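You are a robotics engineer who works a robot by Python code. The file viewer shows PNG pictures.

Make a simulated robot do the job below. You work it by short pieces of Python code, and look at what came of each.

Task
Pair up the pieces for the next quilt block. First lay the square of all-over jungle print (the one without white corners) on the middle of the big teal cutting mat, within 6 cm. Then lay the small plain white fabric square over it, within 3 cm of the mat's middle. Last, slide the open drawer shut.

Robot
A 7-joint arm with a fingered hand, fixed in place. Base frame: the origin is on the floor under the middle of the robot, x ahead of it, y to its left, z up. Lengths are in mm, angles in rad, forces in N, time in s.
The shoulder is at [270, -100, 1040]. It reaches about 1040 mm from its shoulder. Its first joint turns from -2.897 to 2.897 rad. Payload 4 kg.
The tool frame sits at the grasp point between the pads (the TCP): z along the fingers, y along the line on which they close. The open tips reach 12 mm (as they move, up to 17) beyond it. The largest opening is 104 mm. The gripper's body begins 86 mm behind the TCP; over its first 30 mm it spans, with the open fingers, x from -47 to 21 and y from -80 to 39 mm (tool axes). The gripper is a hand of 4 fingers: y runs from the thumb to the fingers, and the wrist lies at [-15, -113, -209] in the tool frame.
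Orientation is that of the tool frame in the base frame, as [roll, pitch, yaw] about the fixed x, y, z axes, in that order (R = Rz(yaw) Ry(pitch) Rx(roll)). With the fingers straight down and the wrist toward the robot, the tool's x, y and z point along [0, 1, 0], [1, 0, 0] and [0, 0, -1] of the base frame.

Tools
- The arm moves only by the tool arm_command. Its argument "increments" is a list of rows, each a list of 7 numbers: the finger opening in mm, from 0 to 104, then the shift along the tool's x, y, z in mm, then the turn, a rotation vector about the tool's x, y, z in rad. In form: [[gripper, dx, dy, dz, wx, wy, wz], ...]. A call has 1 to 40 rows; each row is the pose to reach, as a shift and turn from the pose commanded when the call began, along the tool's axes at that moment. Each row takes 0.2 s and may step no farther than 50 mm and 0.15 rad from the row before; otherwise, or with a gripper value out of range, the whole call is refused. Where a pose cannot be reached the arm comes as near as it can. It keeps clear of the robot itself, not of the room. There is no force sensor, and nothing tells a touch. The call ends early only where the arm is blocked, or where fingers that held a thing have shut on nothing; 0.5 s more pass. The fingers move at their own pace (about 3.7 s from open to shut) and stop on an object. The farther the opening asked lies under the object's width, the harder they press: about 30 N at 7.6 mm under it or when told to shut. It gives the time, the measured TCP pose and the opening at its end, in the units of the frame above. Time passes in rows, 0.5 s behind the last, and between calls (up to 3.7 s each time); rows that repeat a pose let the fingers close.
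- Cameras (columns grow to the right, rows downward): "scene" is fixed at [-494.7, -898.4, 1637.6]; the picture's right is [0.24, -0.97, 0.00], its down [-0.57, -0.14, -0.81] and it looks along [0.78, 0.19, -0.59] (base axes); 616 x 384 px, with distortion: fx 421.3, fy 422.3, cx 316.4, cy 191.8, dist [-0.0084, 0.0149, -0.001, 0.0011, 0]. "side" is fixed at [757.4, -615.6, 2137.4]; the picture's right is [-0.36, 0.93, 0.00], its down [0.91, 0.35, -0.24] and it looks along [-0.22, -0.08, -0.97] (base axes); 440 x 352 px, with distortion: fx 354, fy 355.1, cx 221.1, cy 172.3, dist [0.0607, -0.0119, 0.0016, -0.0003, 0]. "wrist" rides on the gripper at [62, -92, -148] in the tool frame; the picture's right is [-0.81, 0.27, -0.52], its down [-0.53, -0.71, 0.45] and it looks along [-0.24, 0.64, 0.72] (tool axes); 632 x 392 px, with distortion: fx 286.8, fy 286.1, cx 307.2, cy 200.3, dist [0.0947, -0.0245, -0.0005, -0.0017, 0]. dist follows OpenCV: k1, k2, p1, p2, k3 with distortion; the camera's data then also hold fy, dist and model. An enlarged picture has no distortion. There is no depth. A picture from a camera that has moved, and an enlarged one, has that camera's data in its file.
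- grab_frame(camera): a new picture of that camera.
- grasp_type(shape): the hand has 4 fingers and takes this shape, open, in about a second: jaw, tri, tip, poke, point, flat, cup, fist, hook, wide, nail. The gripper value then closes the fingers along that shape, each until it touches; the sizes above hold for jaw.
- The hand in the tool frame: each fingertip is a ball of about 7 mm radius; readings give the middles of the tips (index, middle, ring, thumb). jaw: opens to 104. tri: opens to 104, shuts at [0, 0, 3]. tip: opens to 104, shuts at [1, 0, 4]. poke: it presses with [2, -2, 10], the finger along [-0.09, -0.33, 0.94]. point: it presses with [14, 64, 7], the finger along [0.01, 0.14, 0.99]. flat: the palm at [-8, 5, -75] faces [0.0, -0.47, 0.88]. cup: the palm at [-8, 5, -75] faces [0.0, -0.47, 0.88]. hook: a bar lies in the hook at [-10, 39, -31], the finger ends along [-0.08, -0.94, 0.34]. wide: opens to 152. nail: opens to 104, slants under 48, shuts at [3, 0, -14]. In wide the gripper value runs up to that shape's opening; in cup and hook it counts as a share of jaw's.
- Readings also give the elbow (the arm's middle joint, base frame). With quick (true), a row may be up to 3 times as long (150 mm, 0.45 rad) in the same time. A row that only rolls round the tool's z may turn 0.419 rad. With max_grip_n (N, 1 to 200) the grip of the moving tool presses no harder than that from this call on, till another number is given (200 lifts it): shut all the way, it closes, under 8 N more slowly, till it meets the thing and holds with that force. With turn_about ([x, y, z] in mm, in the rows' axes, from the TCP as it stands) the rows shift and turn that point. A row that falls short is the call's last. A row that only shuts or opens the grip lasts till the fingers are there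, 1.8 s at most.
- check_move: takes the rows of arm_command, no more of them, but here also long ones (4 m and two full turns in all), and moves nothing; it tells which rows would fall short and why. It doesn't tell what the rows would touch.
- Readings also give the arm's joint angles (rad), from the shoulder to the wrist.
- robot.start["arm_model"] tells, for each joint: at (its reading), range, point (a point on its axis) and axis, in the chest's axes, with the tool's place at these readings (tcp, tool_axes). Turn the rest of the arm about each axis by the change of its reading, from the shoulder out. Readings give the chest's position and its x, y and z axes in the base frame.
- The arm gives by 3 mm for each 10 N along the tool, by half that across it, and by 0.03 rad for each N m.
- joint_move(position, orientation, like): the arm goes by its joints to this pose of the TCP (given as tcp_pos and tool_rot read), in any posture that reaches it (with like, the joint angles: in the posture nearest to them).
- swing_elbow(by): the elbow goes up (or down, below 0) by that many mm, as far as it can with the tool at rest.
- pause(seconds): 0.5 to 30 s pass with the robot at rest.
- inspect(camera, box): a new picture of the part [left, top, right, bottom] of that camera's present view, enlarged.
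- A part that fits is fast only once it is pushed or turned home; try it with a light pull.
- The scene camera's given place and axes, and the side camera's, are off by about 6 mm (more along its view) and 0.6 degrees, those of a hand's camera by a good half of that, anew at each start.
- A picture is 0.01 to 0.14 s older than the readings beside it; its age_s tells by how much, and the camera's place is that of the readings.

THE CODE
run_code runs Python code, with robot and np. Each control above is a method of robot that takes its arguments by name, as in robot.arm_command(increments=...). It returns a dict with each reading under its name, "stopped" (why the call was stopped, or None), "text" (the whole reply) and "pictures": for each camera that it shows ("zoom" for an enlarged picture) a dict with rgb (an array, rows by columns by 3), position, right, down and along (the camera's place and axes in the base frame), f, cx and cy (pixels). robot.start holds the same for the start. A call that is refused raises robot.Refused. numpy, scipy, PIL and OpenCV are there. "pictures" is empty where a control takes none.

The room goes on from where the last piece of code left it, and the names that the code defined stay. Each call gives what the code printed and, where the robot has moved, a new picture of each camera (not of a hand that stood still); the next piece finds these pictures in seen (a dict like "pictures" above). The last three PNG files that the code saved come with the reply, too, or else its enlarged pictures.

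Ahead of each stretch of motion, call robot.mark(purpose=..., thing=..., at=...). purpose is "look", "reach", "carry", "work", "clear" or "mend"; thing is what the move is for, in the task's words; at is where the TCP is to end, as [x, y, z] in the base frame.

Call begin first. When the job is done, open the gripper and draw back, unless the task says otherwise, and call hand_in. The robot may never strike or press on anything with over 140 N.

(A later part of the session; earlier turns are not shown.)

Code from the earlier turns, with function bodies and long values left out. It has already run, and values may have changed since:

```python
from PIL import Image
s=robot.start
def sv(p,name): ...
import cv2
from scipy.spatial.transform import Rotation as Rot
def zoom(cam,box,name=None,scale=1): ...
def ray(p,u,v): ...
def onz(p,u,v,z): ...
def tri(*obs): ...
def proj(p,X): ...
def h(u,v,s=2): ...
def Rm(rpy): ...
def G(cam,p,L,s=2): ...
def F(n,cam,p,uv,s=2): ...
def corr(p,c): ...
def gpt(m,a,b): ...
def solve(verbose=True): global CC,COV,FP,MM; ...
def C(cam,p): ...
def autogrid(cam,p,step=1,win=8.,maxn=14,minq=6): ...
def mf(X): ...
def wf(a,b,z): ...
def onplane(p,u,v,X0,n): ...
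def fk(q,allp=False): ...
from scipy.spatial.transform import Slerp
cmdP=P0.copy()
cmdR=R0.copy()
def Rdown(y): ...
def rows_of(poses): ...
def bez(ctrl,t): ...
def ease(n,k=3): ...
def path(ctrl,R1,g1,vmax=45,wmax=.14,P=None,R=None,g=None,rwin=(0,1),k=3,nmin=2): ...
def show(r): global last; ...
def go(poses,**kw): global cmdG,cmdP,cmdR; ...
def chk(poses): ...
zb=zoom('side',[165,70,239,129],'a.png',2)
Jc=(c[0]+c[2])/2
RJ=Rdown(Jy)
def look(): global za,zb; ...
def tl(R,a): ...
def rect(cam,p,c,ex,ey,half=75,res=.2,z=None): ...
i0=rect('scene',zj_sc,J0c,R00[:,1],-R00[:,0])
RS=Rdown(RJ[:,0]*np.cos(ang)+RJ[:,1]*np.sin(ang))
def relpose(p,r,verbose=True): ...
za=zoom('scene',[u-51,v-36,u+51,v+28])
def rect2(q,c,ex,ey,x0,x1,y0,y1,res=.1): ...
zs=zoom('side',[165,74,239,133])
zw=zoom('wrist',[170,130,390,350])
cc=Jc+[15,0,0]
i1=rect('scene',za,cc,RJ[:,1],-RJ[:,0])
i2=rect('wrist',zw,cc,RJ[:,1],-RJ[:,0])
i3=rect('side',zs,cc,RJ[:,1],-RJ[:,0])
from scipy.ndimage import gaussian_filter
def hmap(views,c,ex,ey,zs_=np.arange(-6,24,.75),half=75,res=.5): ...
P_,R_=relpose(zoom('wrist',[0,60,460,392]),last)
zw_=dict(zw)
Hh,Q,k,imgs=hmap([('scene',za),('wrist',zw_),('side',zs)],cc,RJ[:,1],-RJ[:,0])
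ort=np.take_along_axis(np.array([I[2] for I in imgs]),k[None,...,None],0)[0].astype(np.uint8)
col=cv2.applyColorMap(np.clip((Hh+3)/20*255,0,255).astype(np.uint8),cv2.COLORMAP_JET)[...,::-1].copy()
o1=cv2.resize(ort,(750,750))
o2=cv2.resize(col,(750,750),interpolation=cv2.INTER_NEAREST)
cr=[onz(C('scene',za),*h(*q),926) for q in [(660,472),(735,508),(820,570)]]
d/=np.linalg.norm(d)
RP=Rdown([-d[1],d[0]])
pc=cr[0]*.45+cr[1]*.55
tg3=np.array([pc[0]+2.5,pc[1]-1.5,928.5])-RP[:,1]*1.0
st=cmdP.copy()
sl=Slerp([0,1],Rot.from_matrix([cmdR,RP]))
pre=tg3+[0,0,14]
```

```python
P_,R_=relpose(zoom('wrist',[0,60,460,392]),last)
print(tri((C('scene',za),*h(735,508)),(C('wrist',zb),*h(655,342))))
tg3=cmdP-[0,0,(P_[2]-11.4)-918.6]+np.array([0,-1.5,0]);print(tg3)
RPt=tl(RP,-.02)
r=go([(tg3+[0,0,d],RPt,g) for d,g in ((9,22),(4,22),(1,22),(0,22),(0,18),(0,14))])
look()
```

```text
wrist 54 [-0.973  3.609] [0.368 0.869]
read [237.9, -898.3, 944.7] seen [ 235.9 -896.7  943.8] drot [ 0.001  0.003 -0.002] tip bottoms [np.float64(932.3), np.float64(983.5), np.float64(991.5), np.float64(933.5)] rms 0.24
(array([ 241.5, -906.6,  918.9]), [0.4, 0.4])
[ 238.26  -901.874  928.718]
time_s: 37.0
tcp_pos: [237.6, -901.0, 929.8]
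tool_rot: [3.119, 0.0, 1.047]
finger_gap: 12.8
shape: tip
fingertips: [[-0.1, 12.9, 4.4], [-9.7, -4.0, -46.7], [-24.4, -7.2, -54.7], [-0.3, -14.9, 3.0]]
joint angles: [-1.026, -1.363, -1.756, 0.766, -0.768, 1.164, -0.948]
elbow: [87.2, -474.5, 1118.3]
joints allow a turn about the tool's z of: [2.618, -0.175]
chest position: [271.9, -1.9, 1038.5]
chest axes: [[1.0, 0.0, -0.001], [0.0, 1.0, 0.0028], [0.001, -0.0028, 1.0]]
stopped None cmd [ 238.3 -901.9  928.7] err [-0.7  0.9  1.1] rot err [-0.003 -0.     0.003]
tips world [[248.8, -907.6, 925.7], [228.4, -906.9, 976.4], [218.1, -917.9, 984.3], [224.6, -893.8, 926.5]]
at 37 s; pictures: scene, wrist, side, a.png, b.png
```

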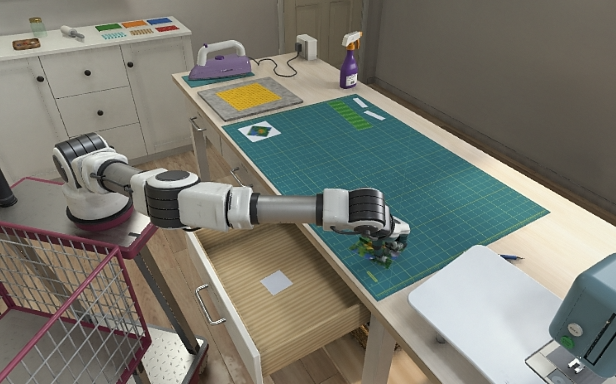

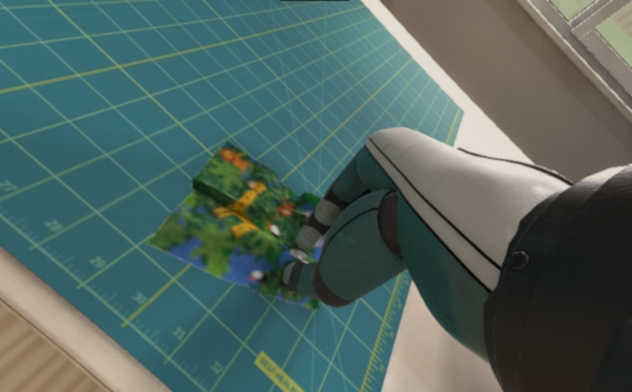

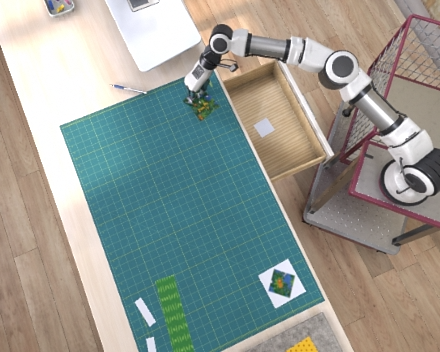

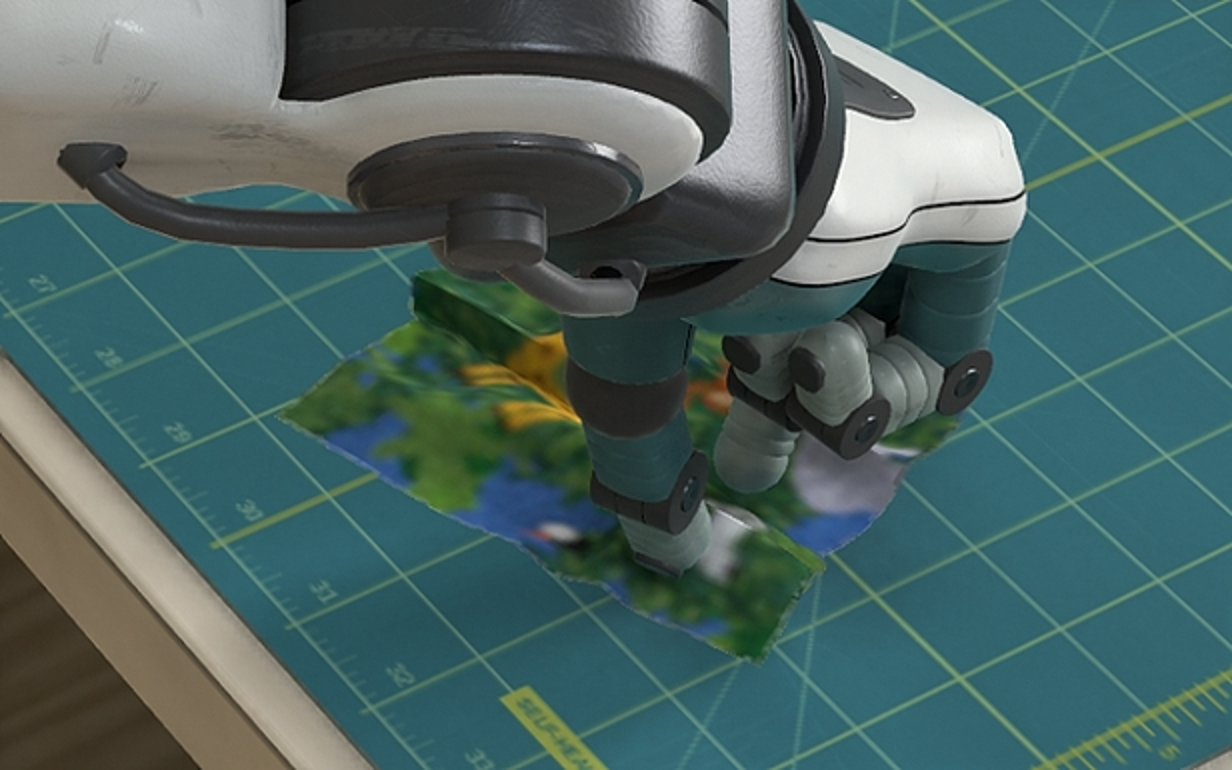

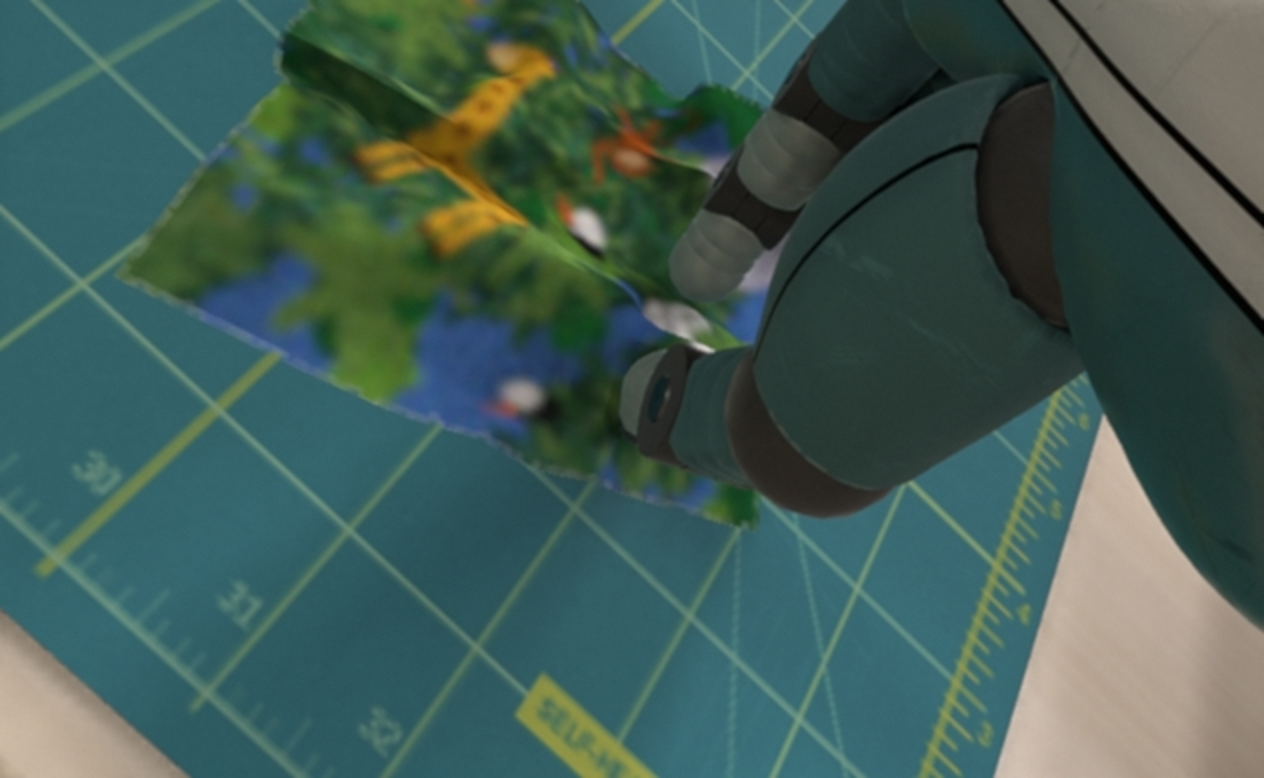

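```python
r=go([(tg3,RPt,0)],max_grip_n=5)
look();zc=zoom('wrist',[250,220,355,290],'c.png',2)
```

```text
time_s: 38.1
tcp_pos: [237.6, -901.0, 929.7]
tool_rot: [3.119, 0.0, 1.047]
finger_gap: 0.0
shape: tip
fingertips: [[1.5, 4.8, 4.3], [-9.7, -4.0, -46.7], [-24.4, -7.2, -54.7], [-0.3, -7.3, 4.1]]
joint angles: [-1.026, -1.363, -1.756, 0.766, -0.768, 1.164, -0.948]
elbow: [87.2, -474.5, 1118.3]
joints allow a turn about the tool's z of: [2.618, -0.175]
chest position: [271.9, -1.9, 1038.5]
chest axes: [[1.0, 0.0, -0.001], [0.0, 1.0, 0.0028], [0.001, -0.0028, 1.0]]
stopped None cmd [ 238.3 -901.9  928.7] err [-0.7  0.9  1. ] rot err [-0.003 -0.     0.003]
tips world [[242.6, -902.1, 925.5], [228.4, -906.9, 976.3], [218.1, -917.9, 984.2], [231.2, -897.7, 925.4]]
at 39 s; pictures: scene, wrist, side, a.png, b.png, c.png
```

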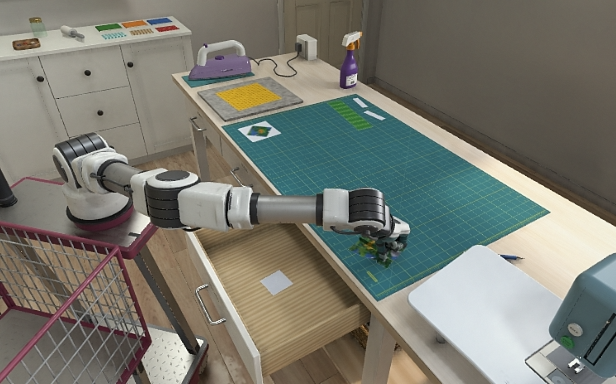

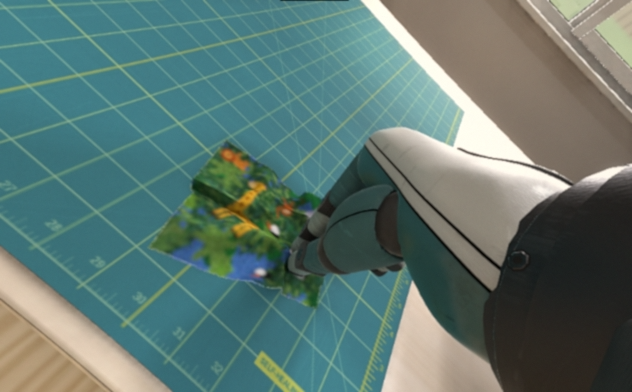

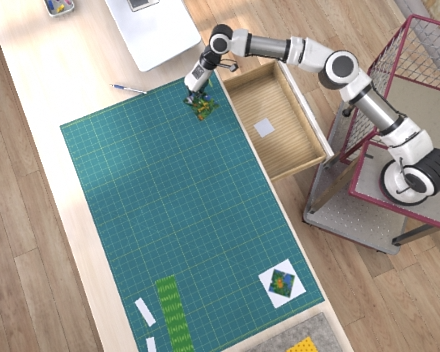

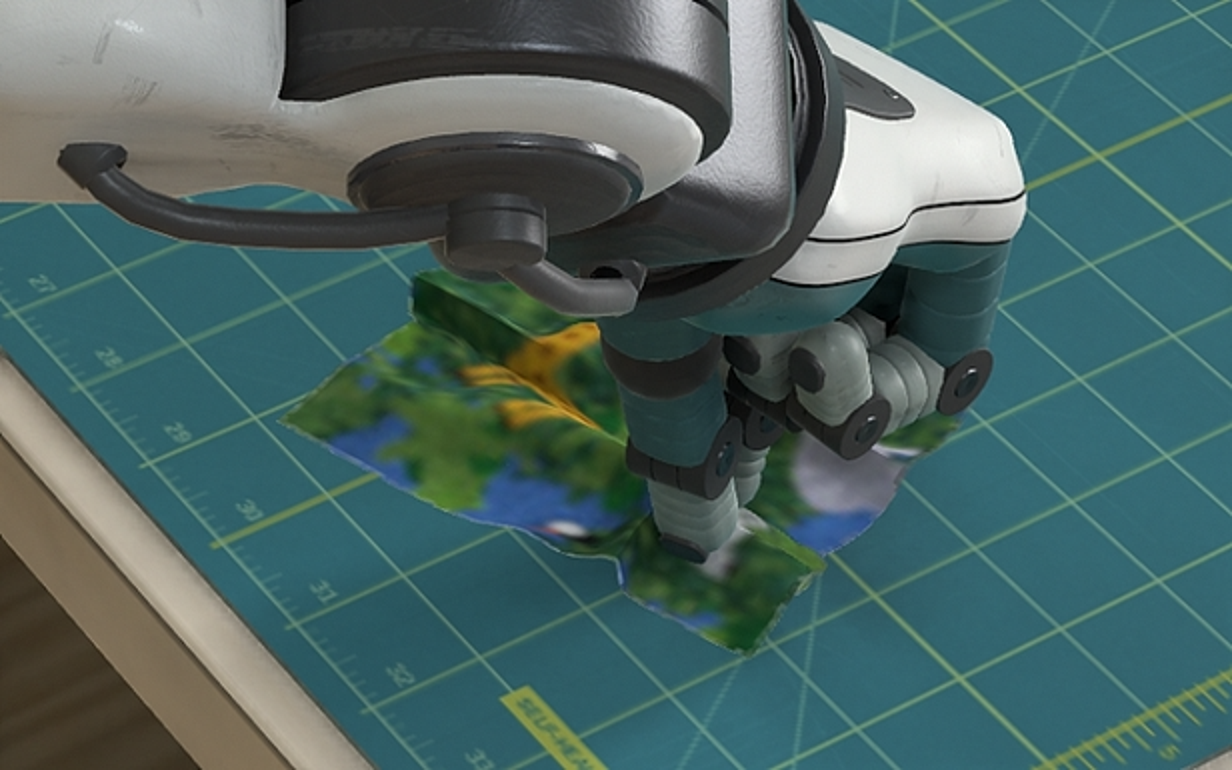

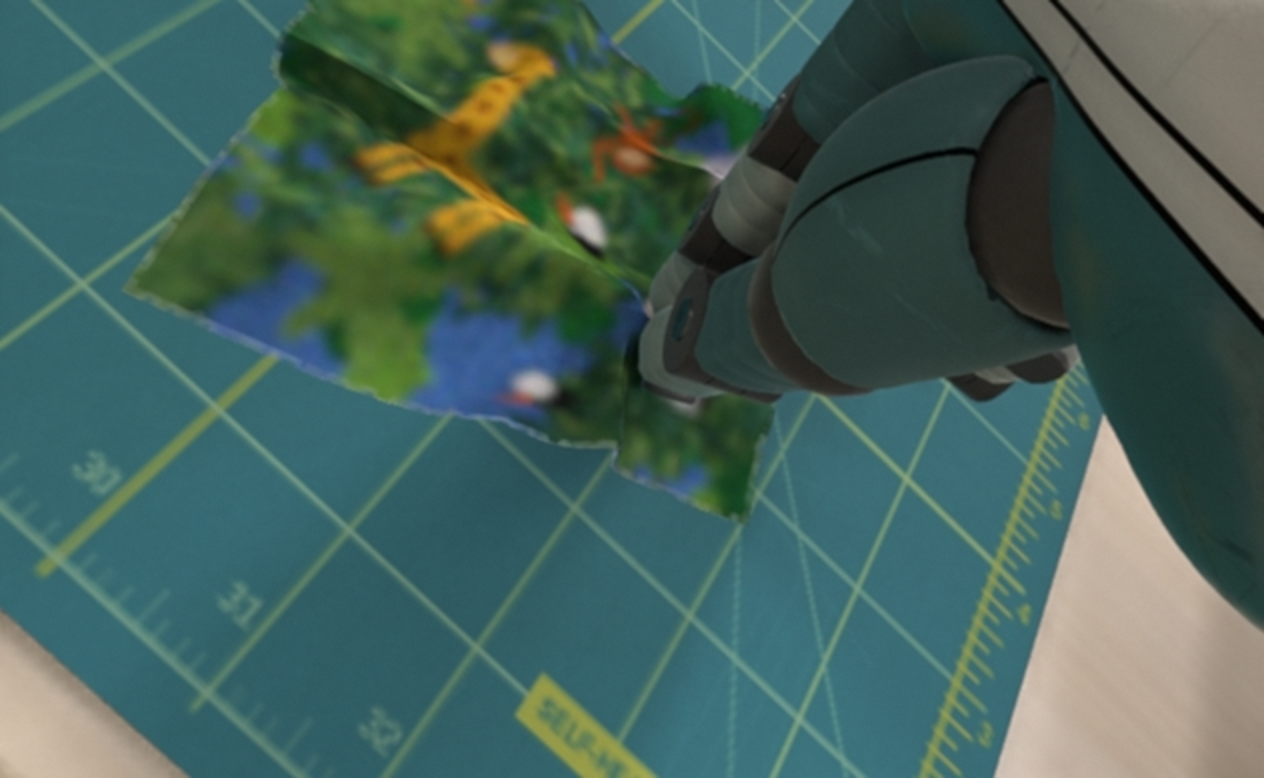

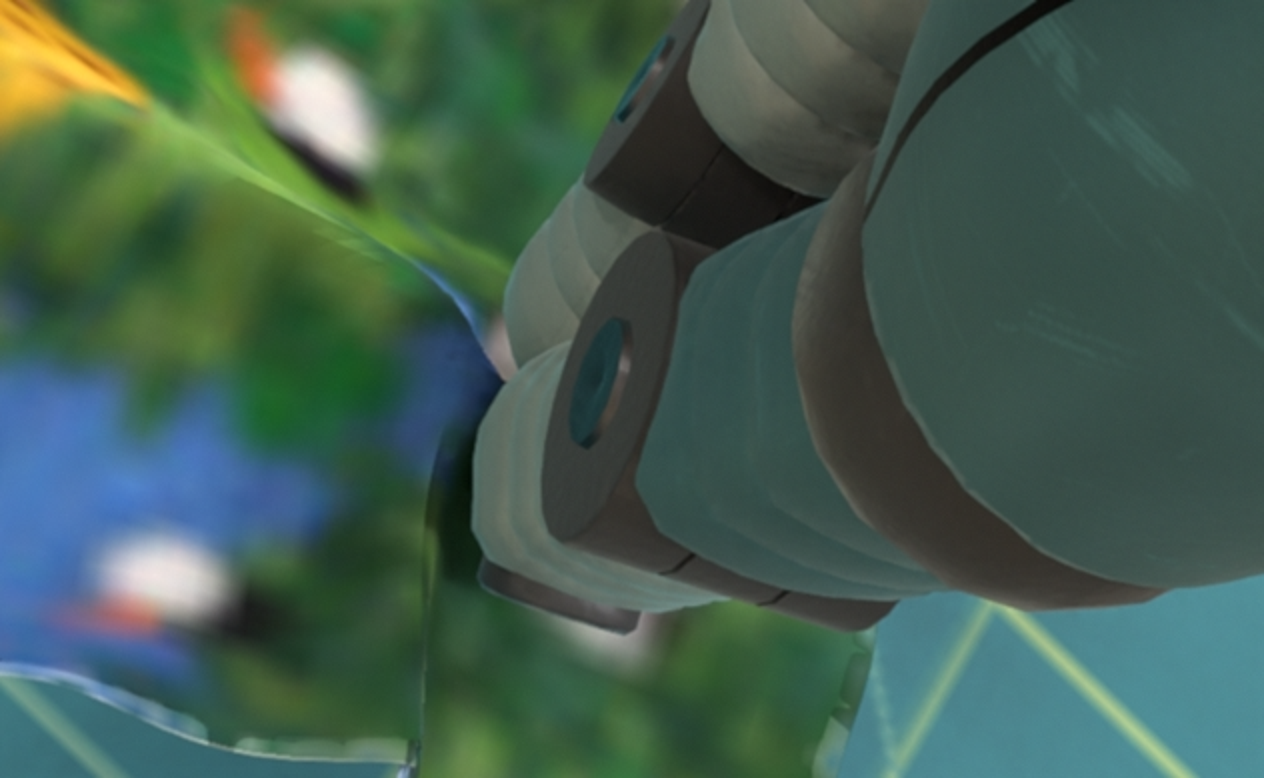

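```python
robot.mark(purpose='carry',thing='square of all-over jungle print',at=[642,-792,935])
r=go([(tg3+[0,0,d],RPt,0) for d in (3,7,12,18)])
look()
```

```text
time_s: 40.0
tcp_pos: [237.7, -901.5, 949.2]
tool_rot: [3.119, 0.0, 1.047]
finger_gap: 0.0
shape: tip
fingertips: [[2.3, 6.0, 5.1], [-9.2, -4.4, -49.5], [-25.0, -6.7, -58.4], [-1.7, -6.0, 3.2]]
joint angles: [-1.035, -1.344, -1.747, 0.742, -0.763, 1.194, -0.944]
elbow: [93.0, -475.6, 1126.7]
joints allow a turn about the tool's z of: [2.618, -0.175]
chest position: [271.9, -1.9, 1038.5]
chest axes: [[1.0, 0.0, -0.001], [0.0, 1.0, 0.0028], [0.001, -0.0028, 1.0]]
stopped None cmd [ 238.3 -901.9  946.7] err [-0.6  0.4  2.5] rot err [-0.003 -0.     0.003]
tips world [[244.1, -902.6, 944.2], [228.3, -906.7, 998.6], [218.3, -919.1, 1007.4], [231.7, -900.0, 945.9]]
at 40 s; pictures: scene, wrist, side, a.png, b.png
```

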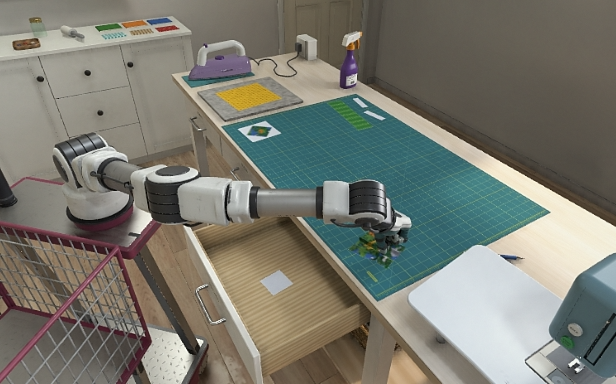

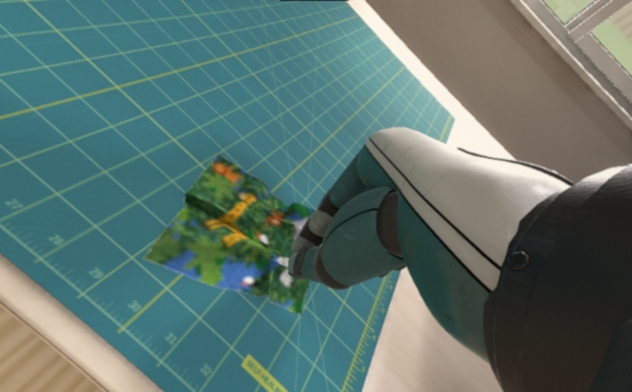

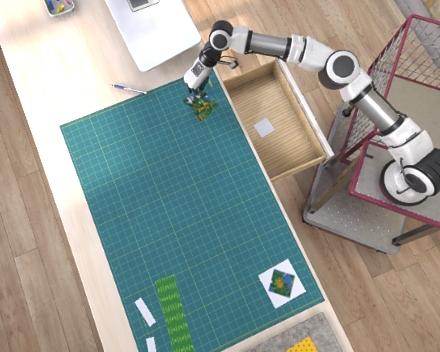

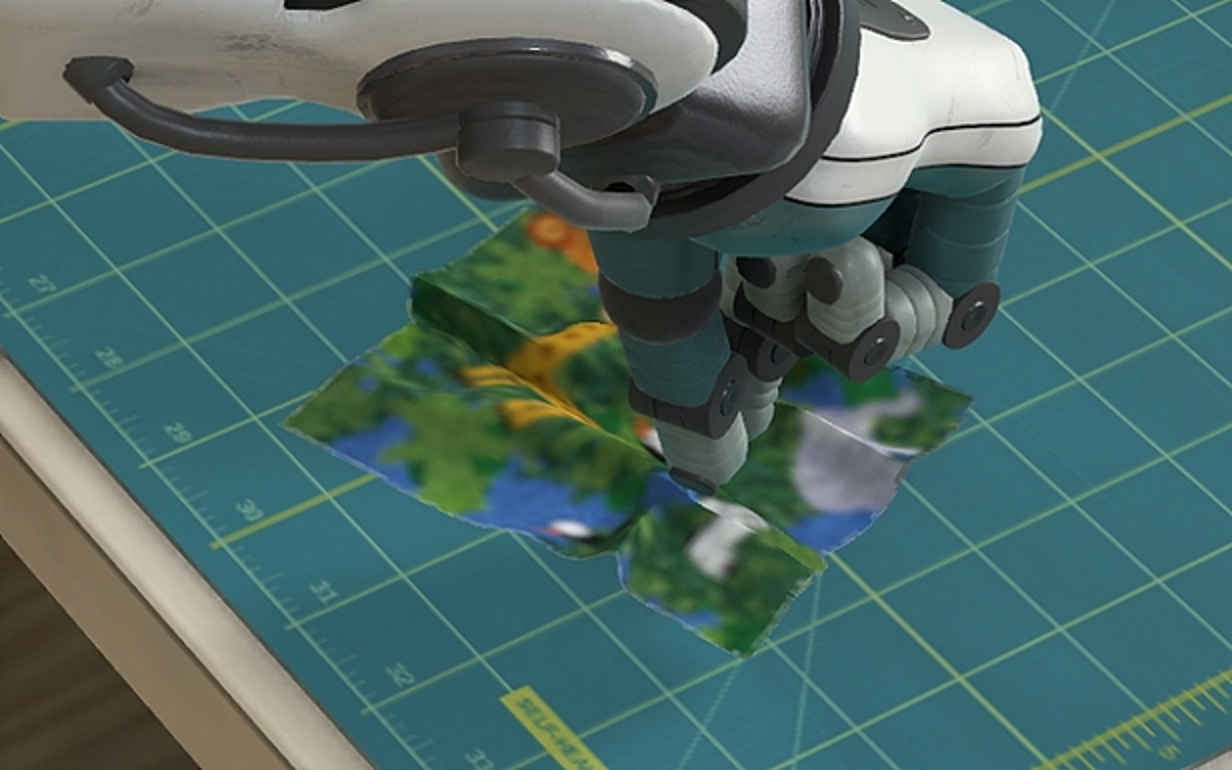

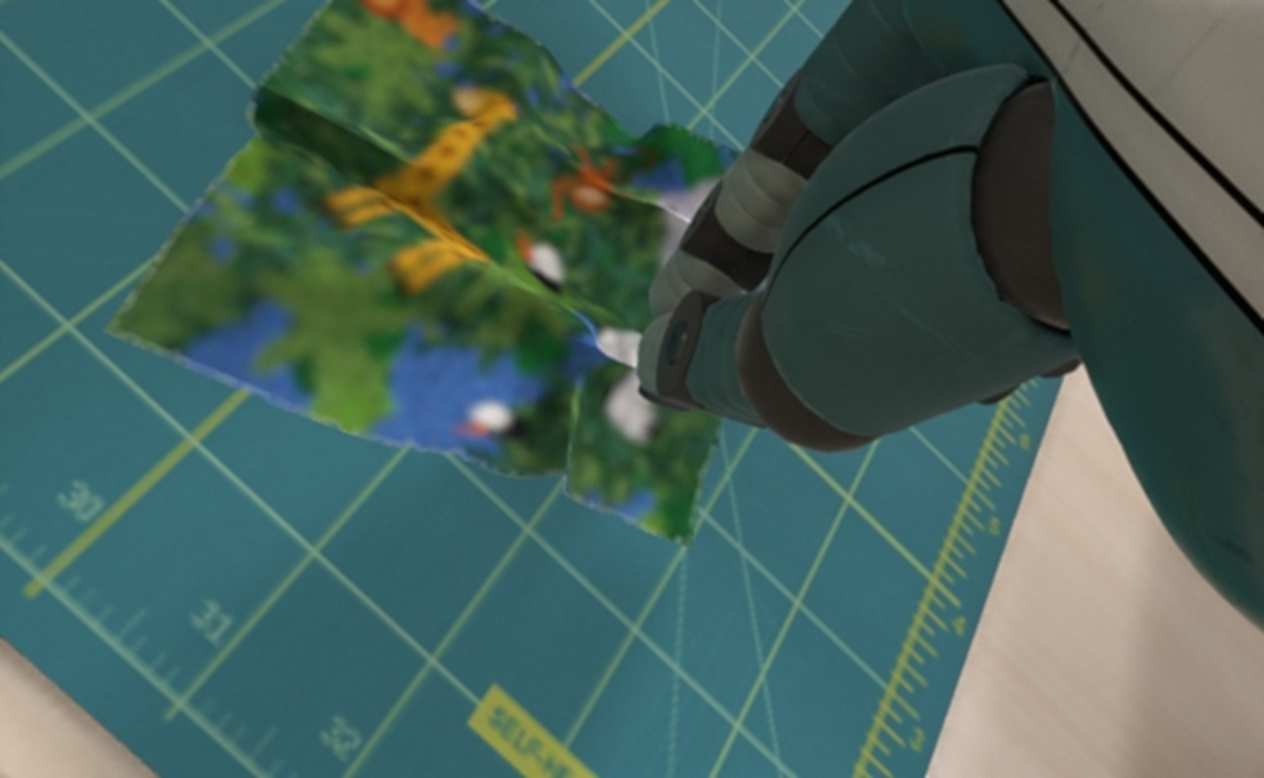

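```python
def wcal(p,r=None):
    # wrist picture, re-registered on the mat's grid
    r=last if r is None else r
    P,R=relpose(zoom('wrist',[0,60,460,392]),r);D=R@Rm(r['tool_rot']).T;q=C('wrist',p)
    q['position']=P+D@(q['position']-np.array(r['tcp_pos']))
    for k_ in('right','down','along'): q[k_]=D@q[k_]
    return q
A2=C('scene',za);B2=wcal(zb)
for a,b in zip([(283,425),(450,510),(530,532),(580,560),(617,555),(625,592),(748,658),(413,275),(412,322),(568,528),(712,555)],[(105,328),(330,430),(460,450),(520,478),(565,475),(570,495),(688,545),(258,88),(255,135),(490,415),(632,412)]):
    X,e=tri((A2,*h(*a)),(B2,*h(*b)));print(a,X,e,mf(X))
zs=zoom('side',[165,74,239,133],'a.png',2)
ze=zoom('wrist',[90,320,195,385],'b.png',2)
zw=zoom('wrist',[140,140,360,330],'c.png',2)
```

```text
wrist 57 [-2.298  1.689] [0.275 0.467]
read [237.7, -901.5, 949.2] seen [ 235.6 -902.   948.7] drot [ 0.     0.002 -0.002] tip bottoms [np.float64(936.7), np.float64(991.1), np.float64(999.9), np.float64(937.3)] rms 0.23
(283, 425) [ 245.6 -814.7  915.1] [0.3, 0.3] [ 297.5 -263.1  915.1]
(450, 510) [ 229.  -849.9  915.1] [1.8, 1.8] [ 334.  -249.8  915.1]
(530, 532) [ 222.5 -867.9  920.8] [0.0, 0.0] [ 351.3 -241.6  920.8]
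(580, 560) [ 217.2 -878.4  920.8] [0.1, 0.1] [ 362.5 -237.9  920.8]
(617, 555) [ 216.6 -885.2  924.5] [0.2, 0.2] [ 367.7 -233.5  924.5]
(625, 592) [ 213.9 -888.2  918.2] [0.4, 0.4] [ 371.7 -233.3  918.2]
(748, 658) [ 204.  -912.8  916. ] [0.3, 0.3] [ 396.1 -222.8  916. ]
(413, 275) [ 286.  -834.4  924.7] [0.2, 0.2] [ 282.7 -220.6  924.7]
(412, 322) [ 281.1 -835.7  916.3] [0.1, 0.1] [ 287.1 -223.2  916.3]
(568, 528) [ 228.9 -875.   917.5] [0.2, 0.2] [ 351.8 -232.1  917.5]
(712, 555) [ 228.3 -903.4  917.9] [0.2, 0.2] [ 372.2 -212.3  917.9]
at 40 s; pictures: a.png, b.png, c.png
```

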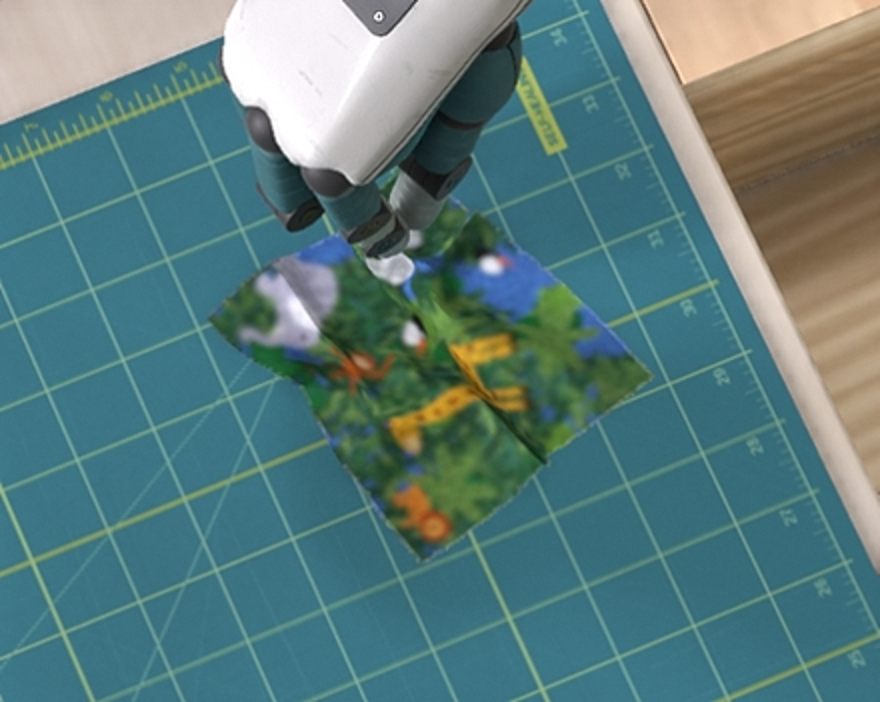

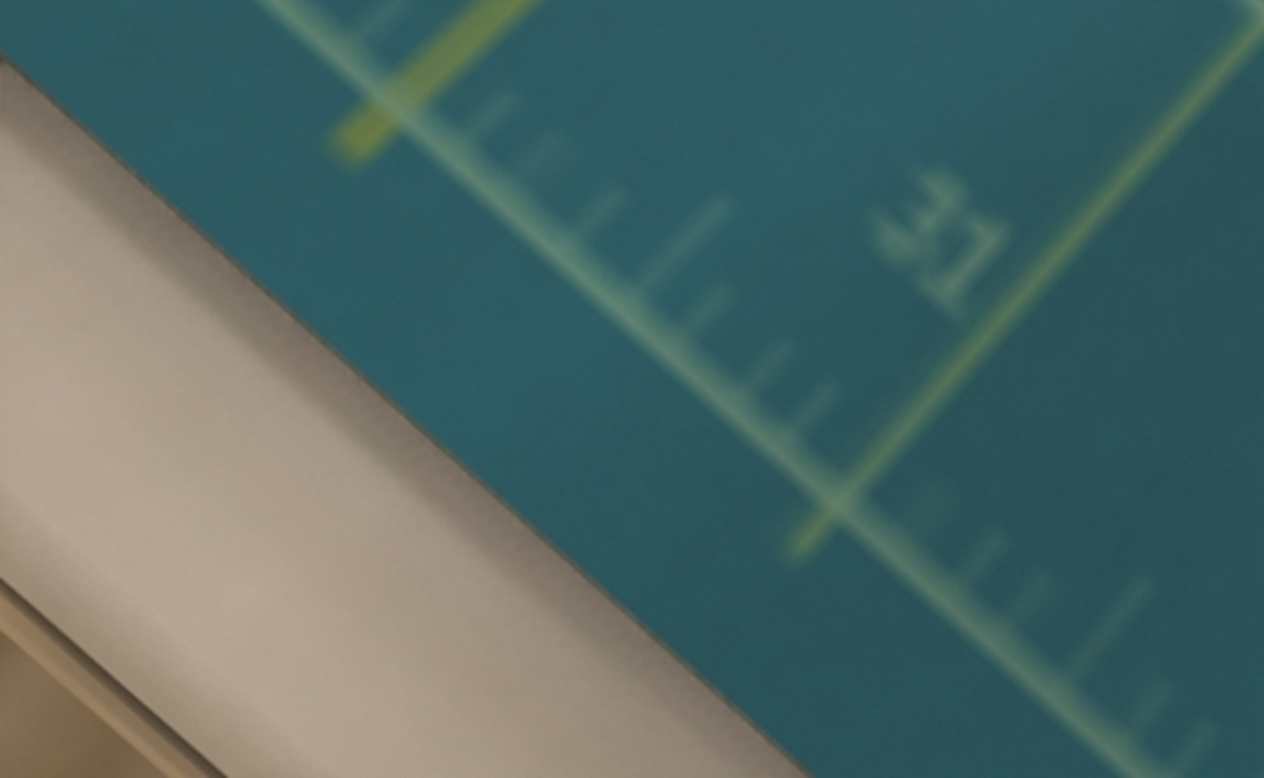

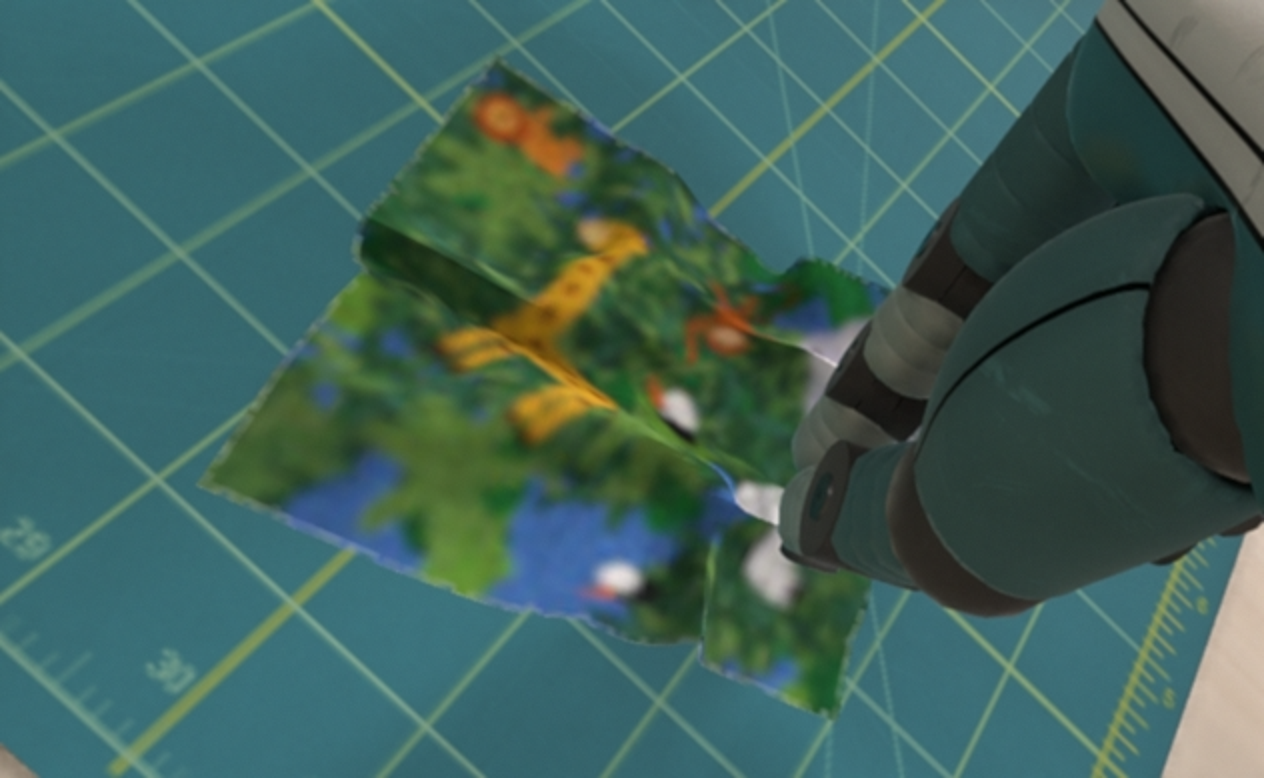

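```python
ea=np.array([np.cos(MM[3]),np.sin(MM[3]),0]);eb=np.array([-ea[1],ea[0],0]);MC=MM[:3].copy()
RB=Rdown(eb);RBt=tl(RB,-.03);XO=np.array([2.,-1.2,0])
d0=wf(326.3,-234,925.8)+XO
robot.mark(purpose='mend',thing='square of all-over jungle print',at=[float(x) for x in d0-70*eb])
pp=path([d0+[0,0,24],d0+[0,0,20],d0],RBt,0,vmax=14,k=3)
pp+=[(d0-eb*d,RBt,0) for d in (0,3,9,16,23,28,30)]
r=go(pp)
u,v=proj(C('scene',s['pictures']['scene']),wf(335,-255,920))[0]
look();zs=zoom('side',[175,74,249,133],'c.png',2)
```

```text
time_s: 43.2
tcp_pos: [225.0, -835.4, 927.1]
tool_rot: [3.115, 0.001, 0.78]
finger_gap: 0.0
shape: tip
fingertips: [[1.4, 7.2, 5.0], [-9.1, -2.0, -55.9], [-25.0, -5.4, -63.8], [-1.7, -2.0, 3.3]]
joint angles: [-0.761, -1.206, -1.847, 1.326, -0.84, 0.787, -0.497]
elbow: [7.7, -403.3, 1182.5]
joints allow a turn about the tool's z of: [2.967, -1.047]
chest position: [271.8, -1.5, 1038.6]
chest axes: [[1.0, 0.0, -0.0009], [0.0, 1.0, 0.0024], [0.0009, -0.0024, 1.0]]
stopped None cmd [ 226.2 -836.4  925.8] err [-1.2  1.   1.3] rot err [ 0.003 -0.001  0.002]
tips world [[231.1, -839.6, 922.3], [216.1, -839.3, 982.9], [202.3, -847.9, 990.8], [222.4, -835.2, 923.7]]
at 43 s; pictures: scene, wrist, side, a.png, b.png, c.png
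```

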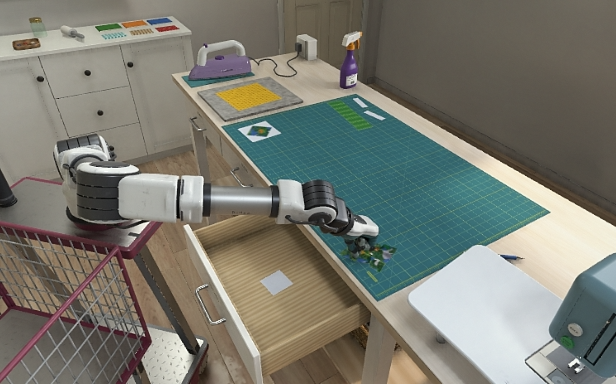

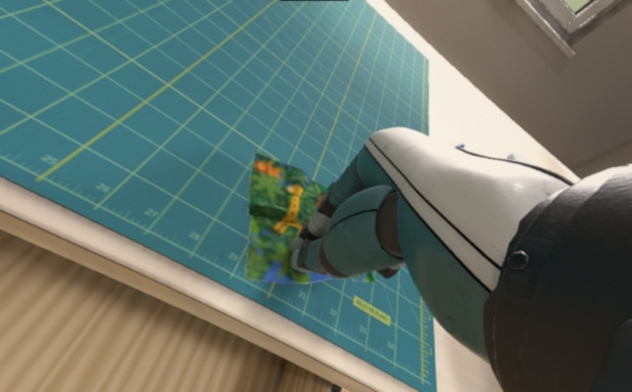

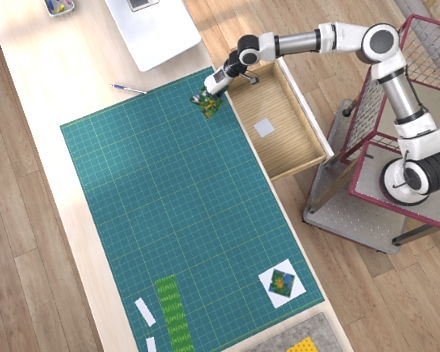

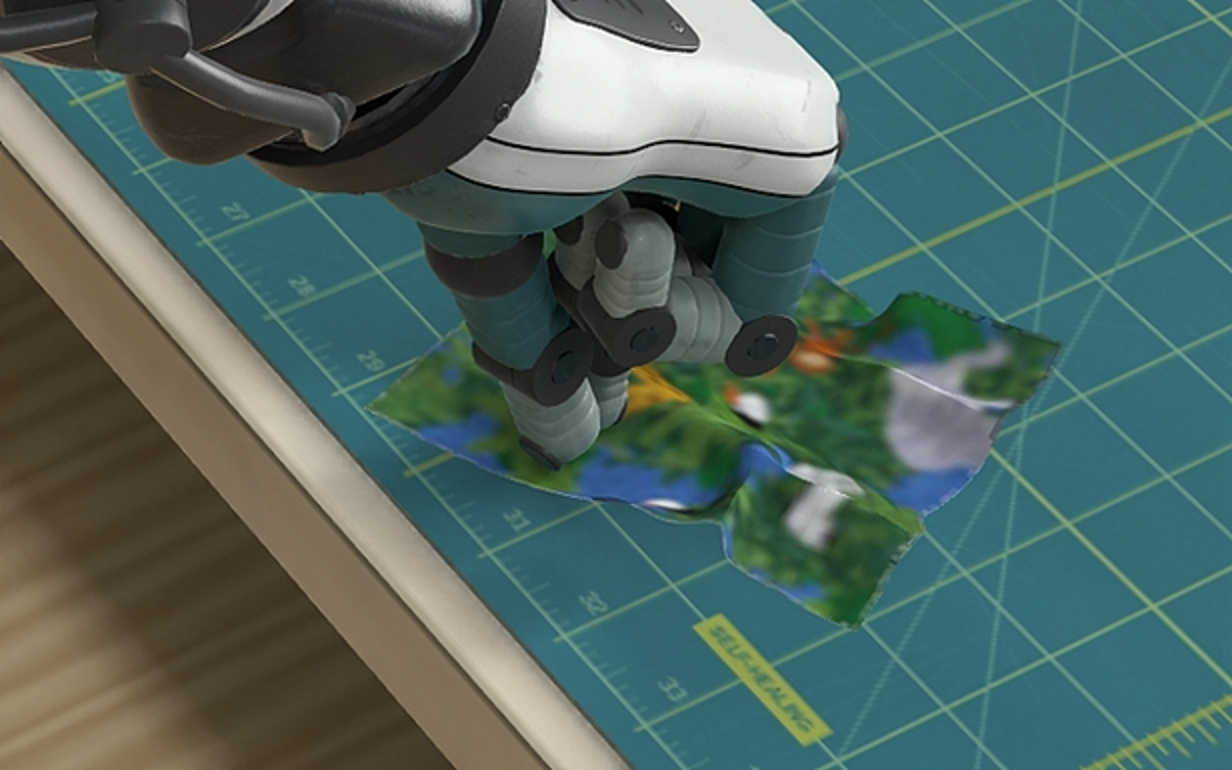

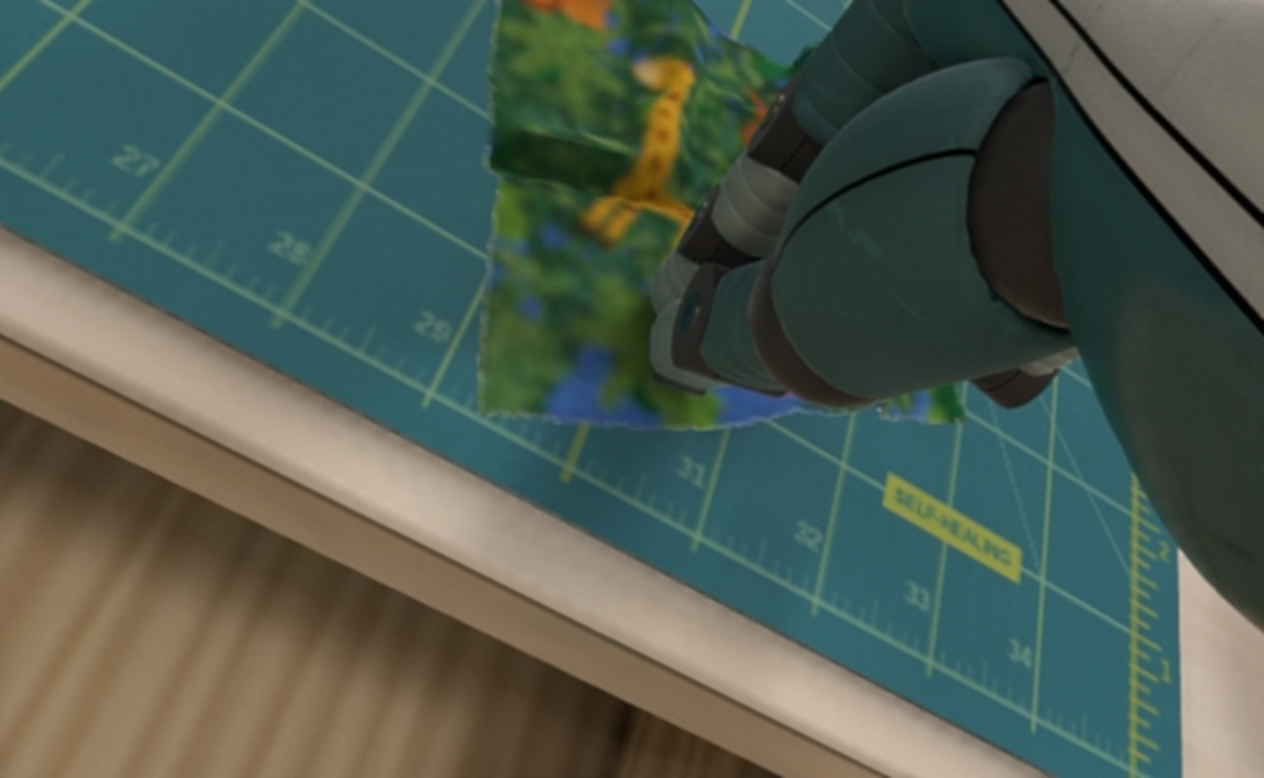

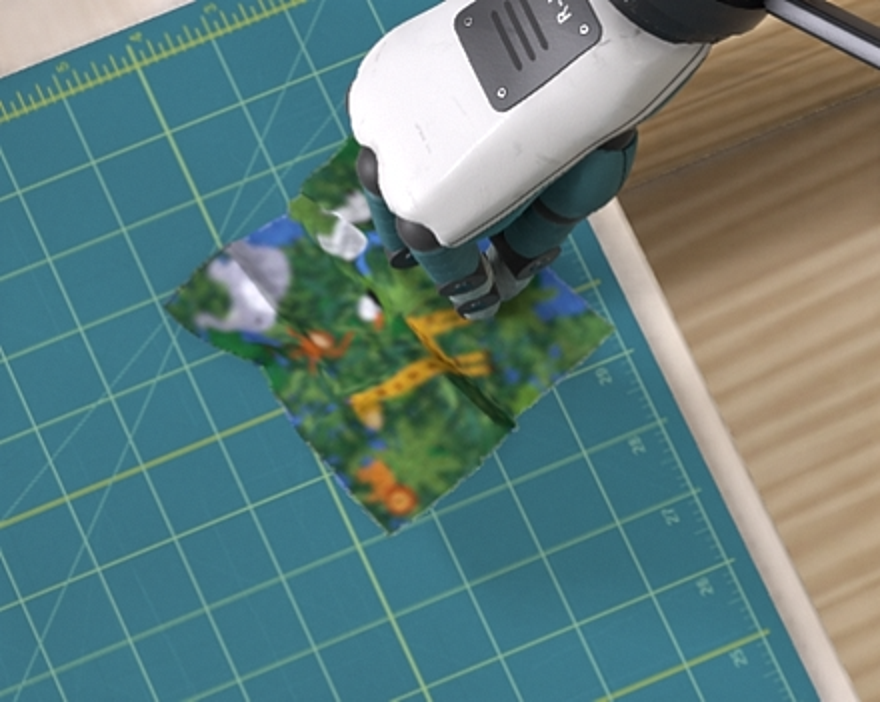

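```python
r=go([(d0-eb*d+ea*(d-30)*.0,RBt,0) for d in (33,39,46,53,60,66,69)])
u,v=proj(C('scene',s['pictures']['scene']),wf(335,-290,920))[0]
look();zs=zoom('side',[182,74,256,133],'c.png',2)
```

```text
time_s: 45.0
tcp_pos: [197.6, -805.9, 928.3]
tool_rot: [3.115, 0.001, 0.782]
finger_gap: 0.0
shape: tip
fingertips: [[1.4, 7.2, 5.0], [-9.1, -2.0, -55.9], [-25.0, -5.4, -63.8], [-1.6, -3.5, 2.2]]
joint angles: [-0.665, -1.189, -1.829, 1.422, -0.834, 0.771, -0.511]
elbow: [-20.1, -379.2, 1190.3]
joints allow a turn about the tool's z of: [3.316, -1.396]
chest position: [271.8, -1.5, 1038.6]
chest axes: [[1.0, 0.0, -0.0009], [0.0, 1.0, 0.0024], [0.0009, -0.0024, 1.0]]
stopped None cmd [ 198.7 -808.8  925.8] err [-1.1  2.9  2.5] rot err [ 0.003 -0.001  0.   ]
tips world [[203.8, -810.1, 923.5], [188.7, -809.8, 984.1], [174.9, -818.4, 992.0], [194.0, -804.6, 926.0]]
at 48 s; pictures: scene, wrist, side, a.png, b.png, c.png
```

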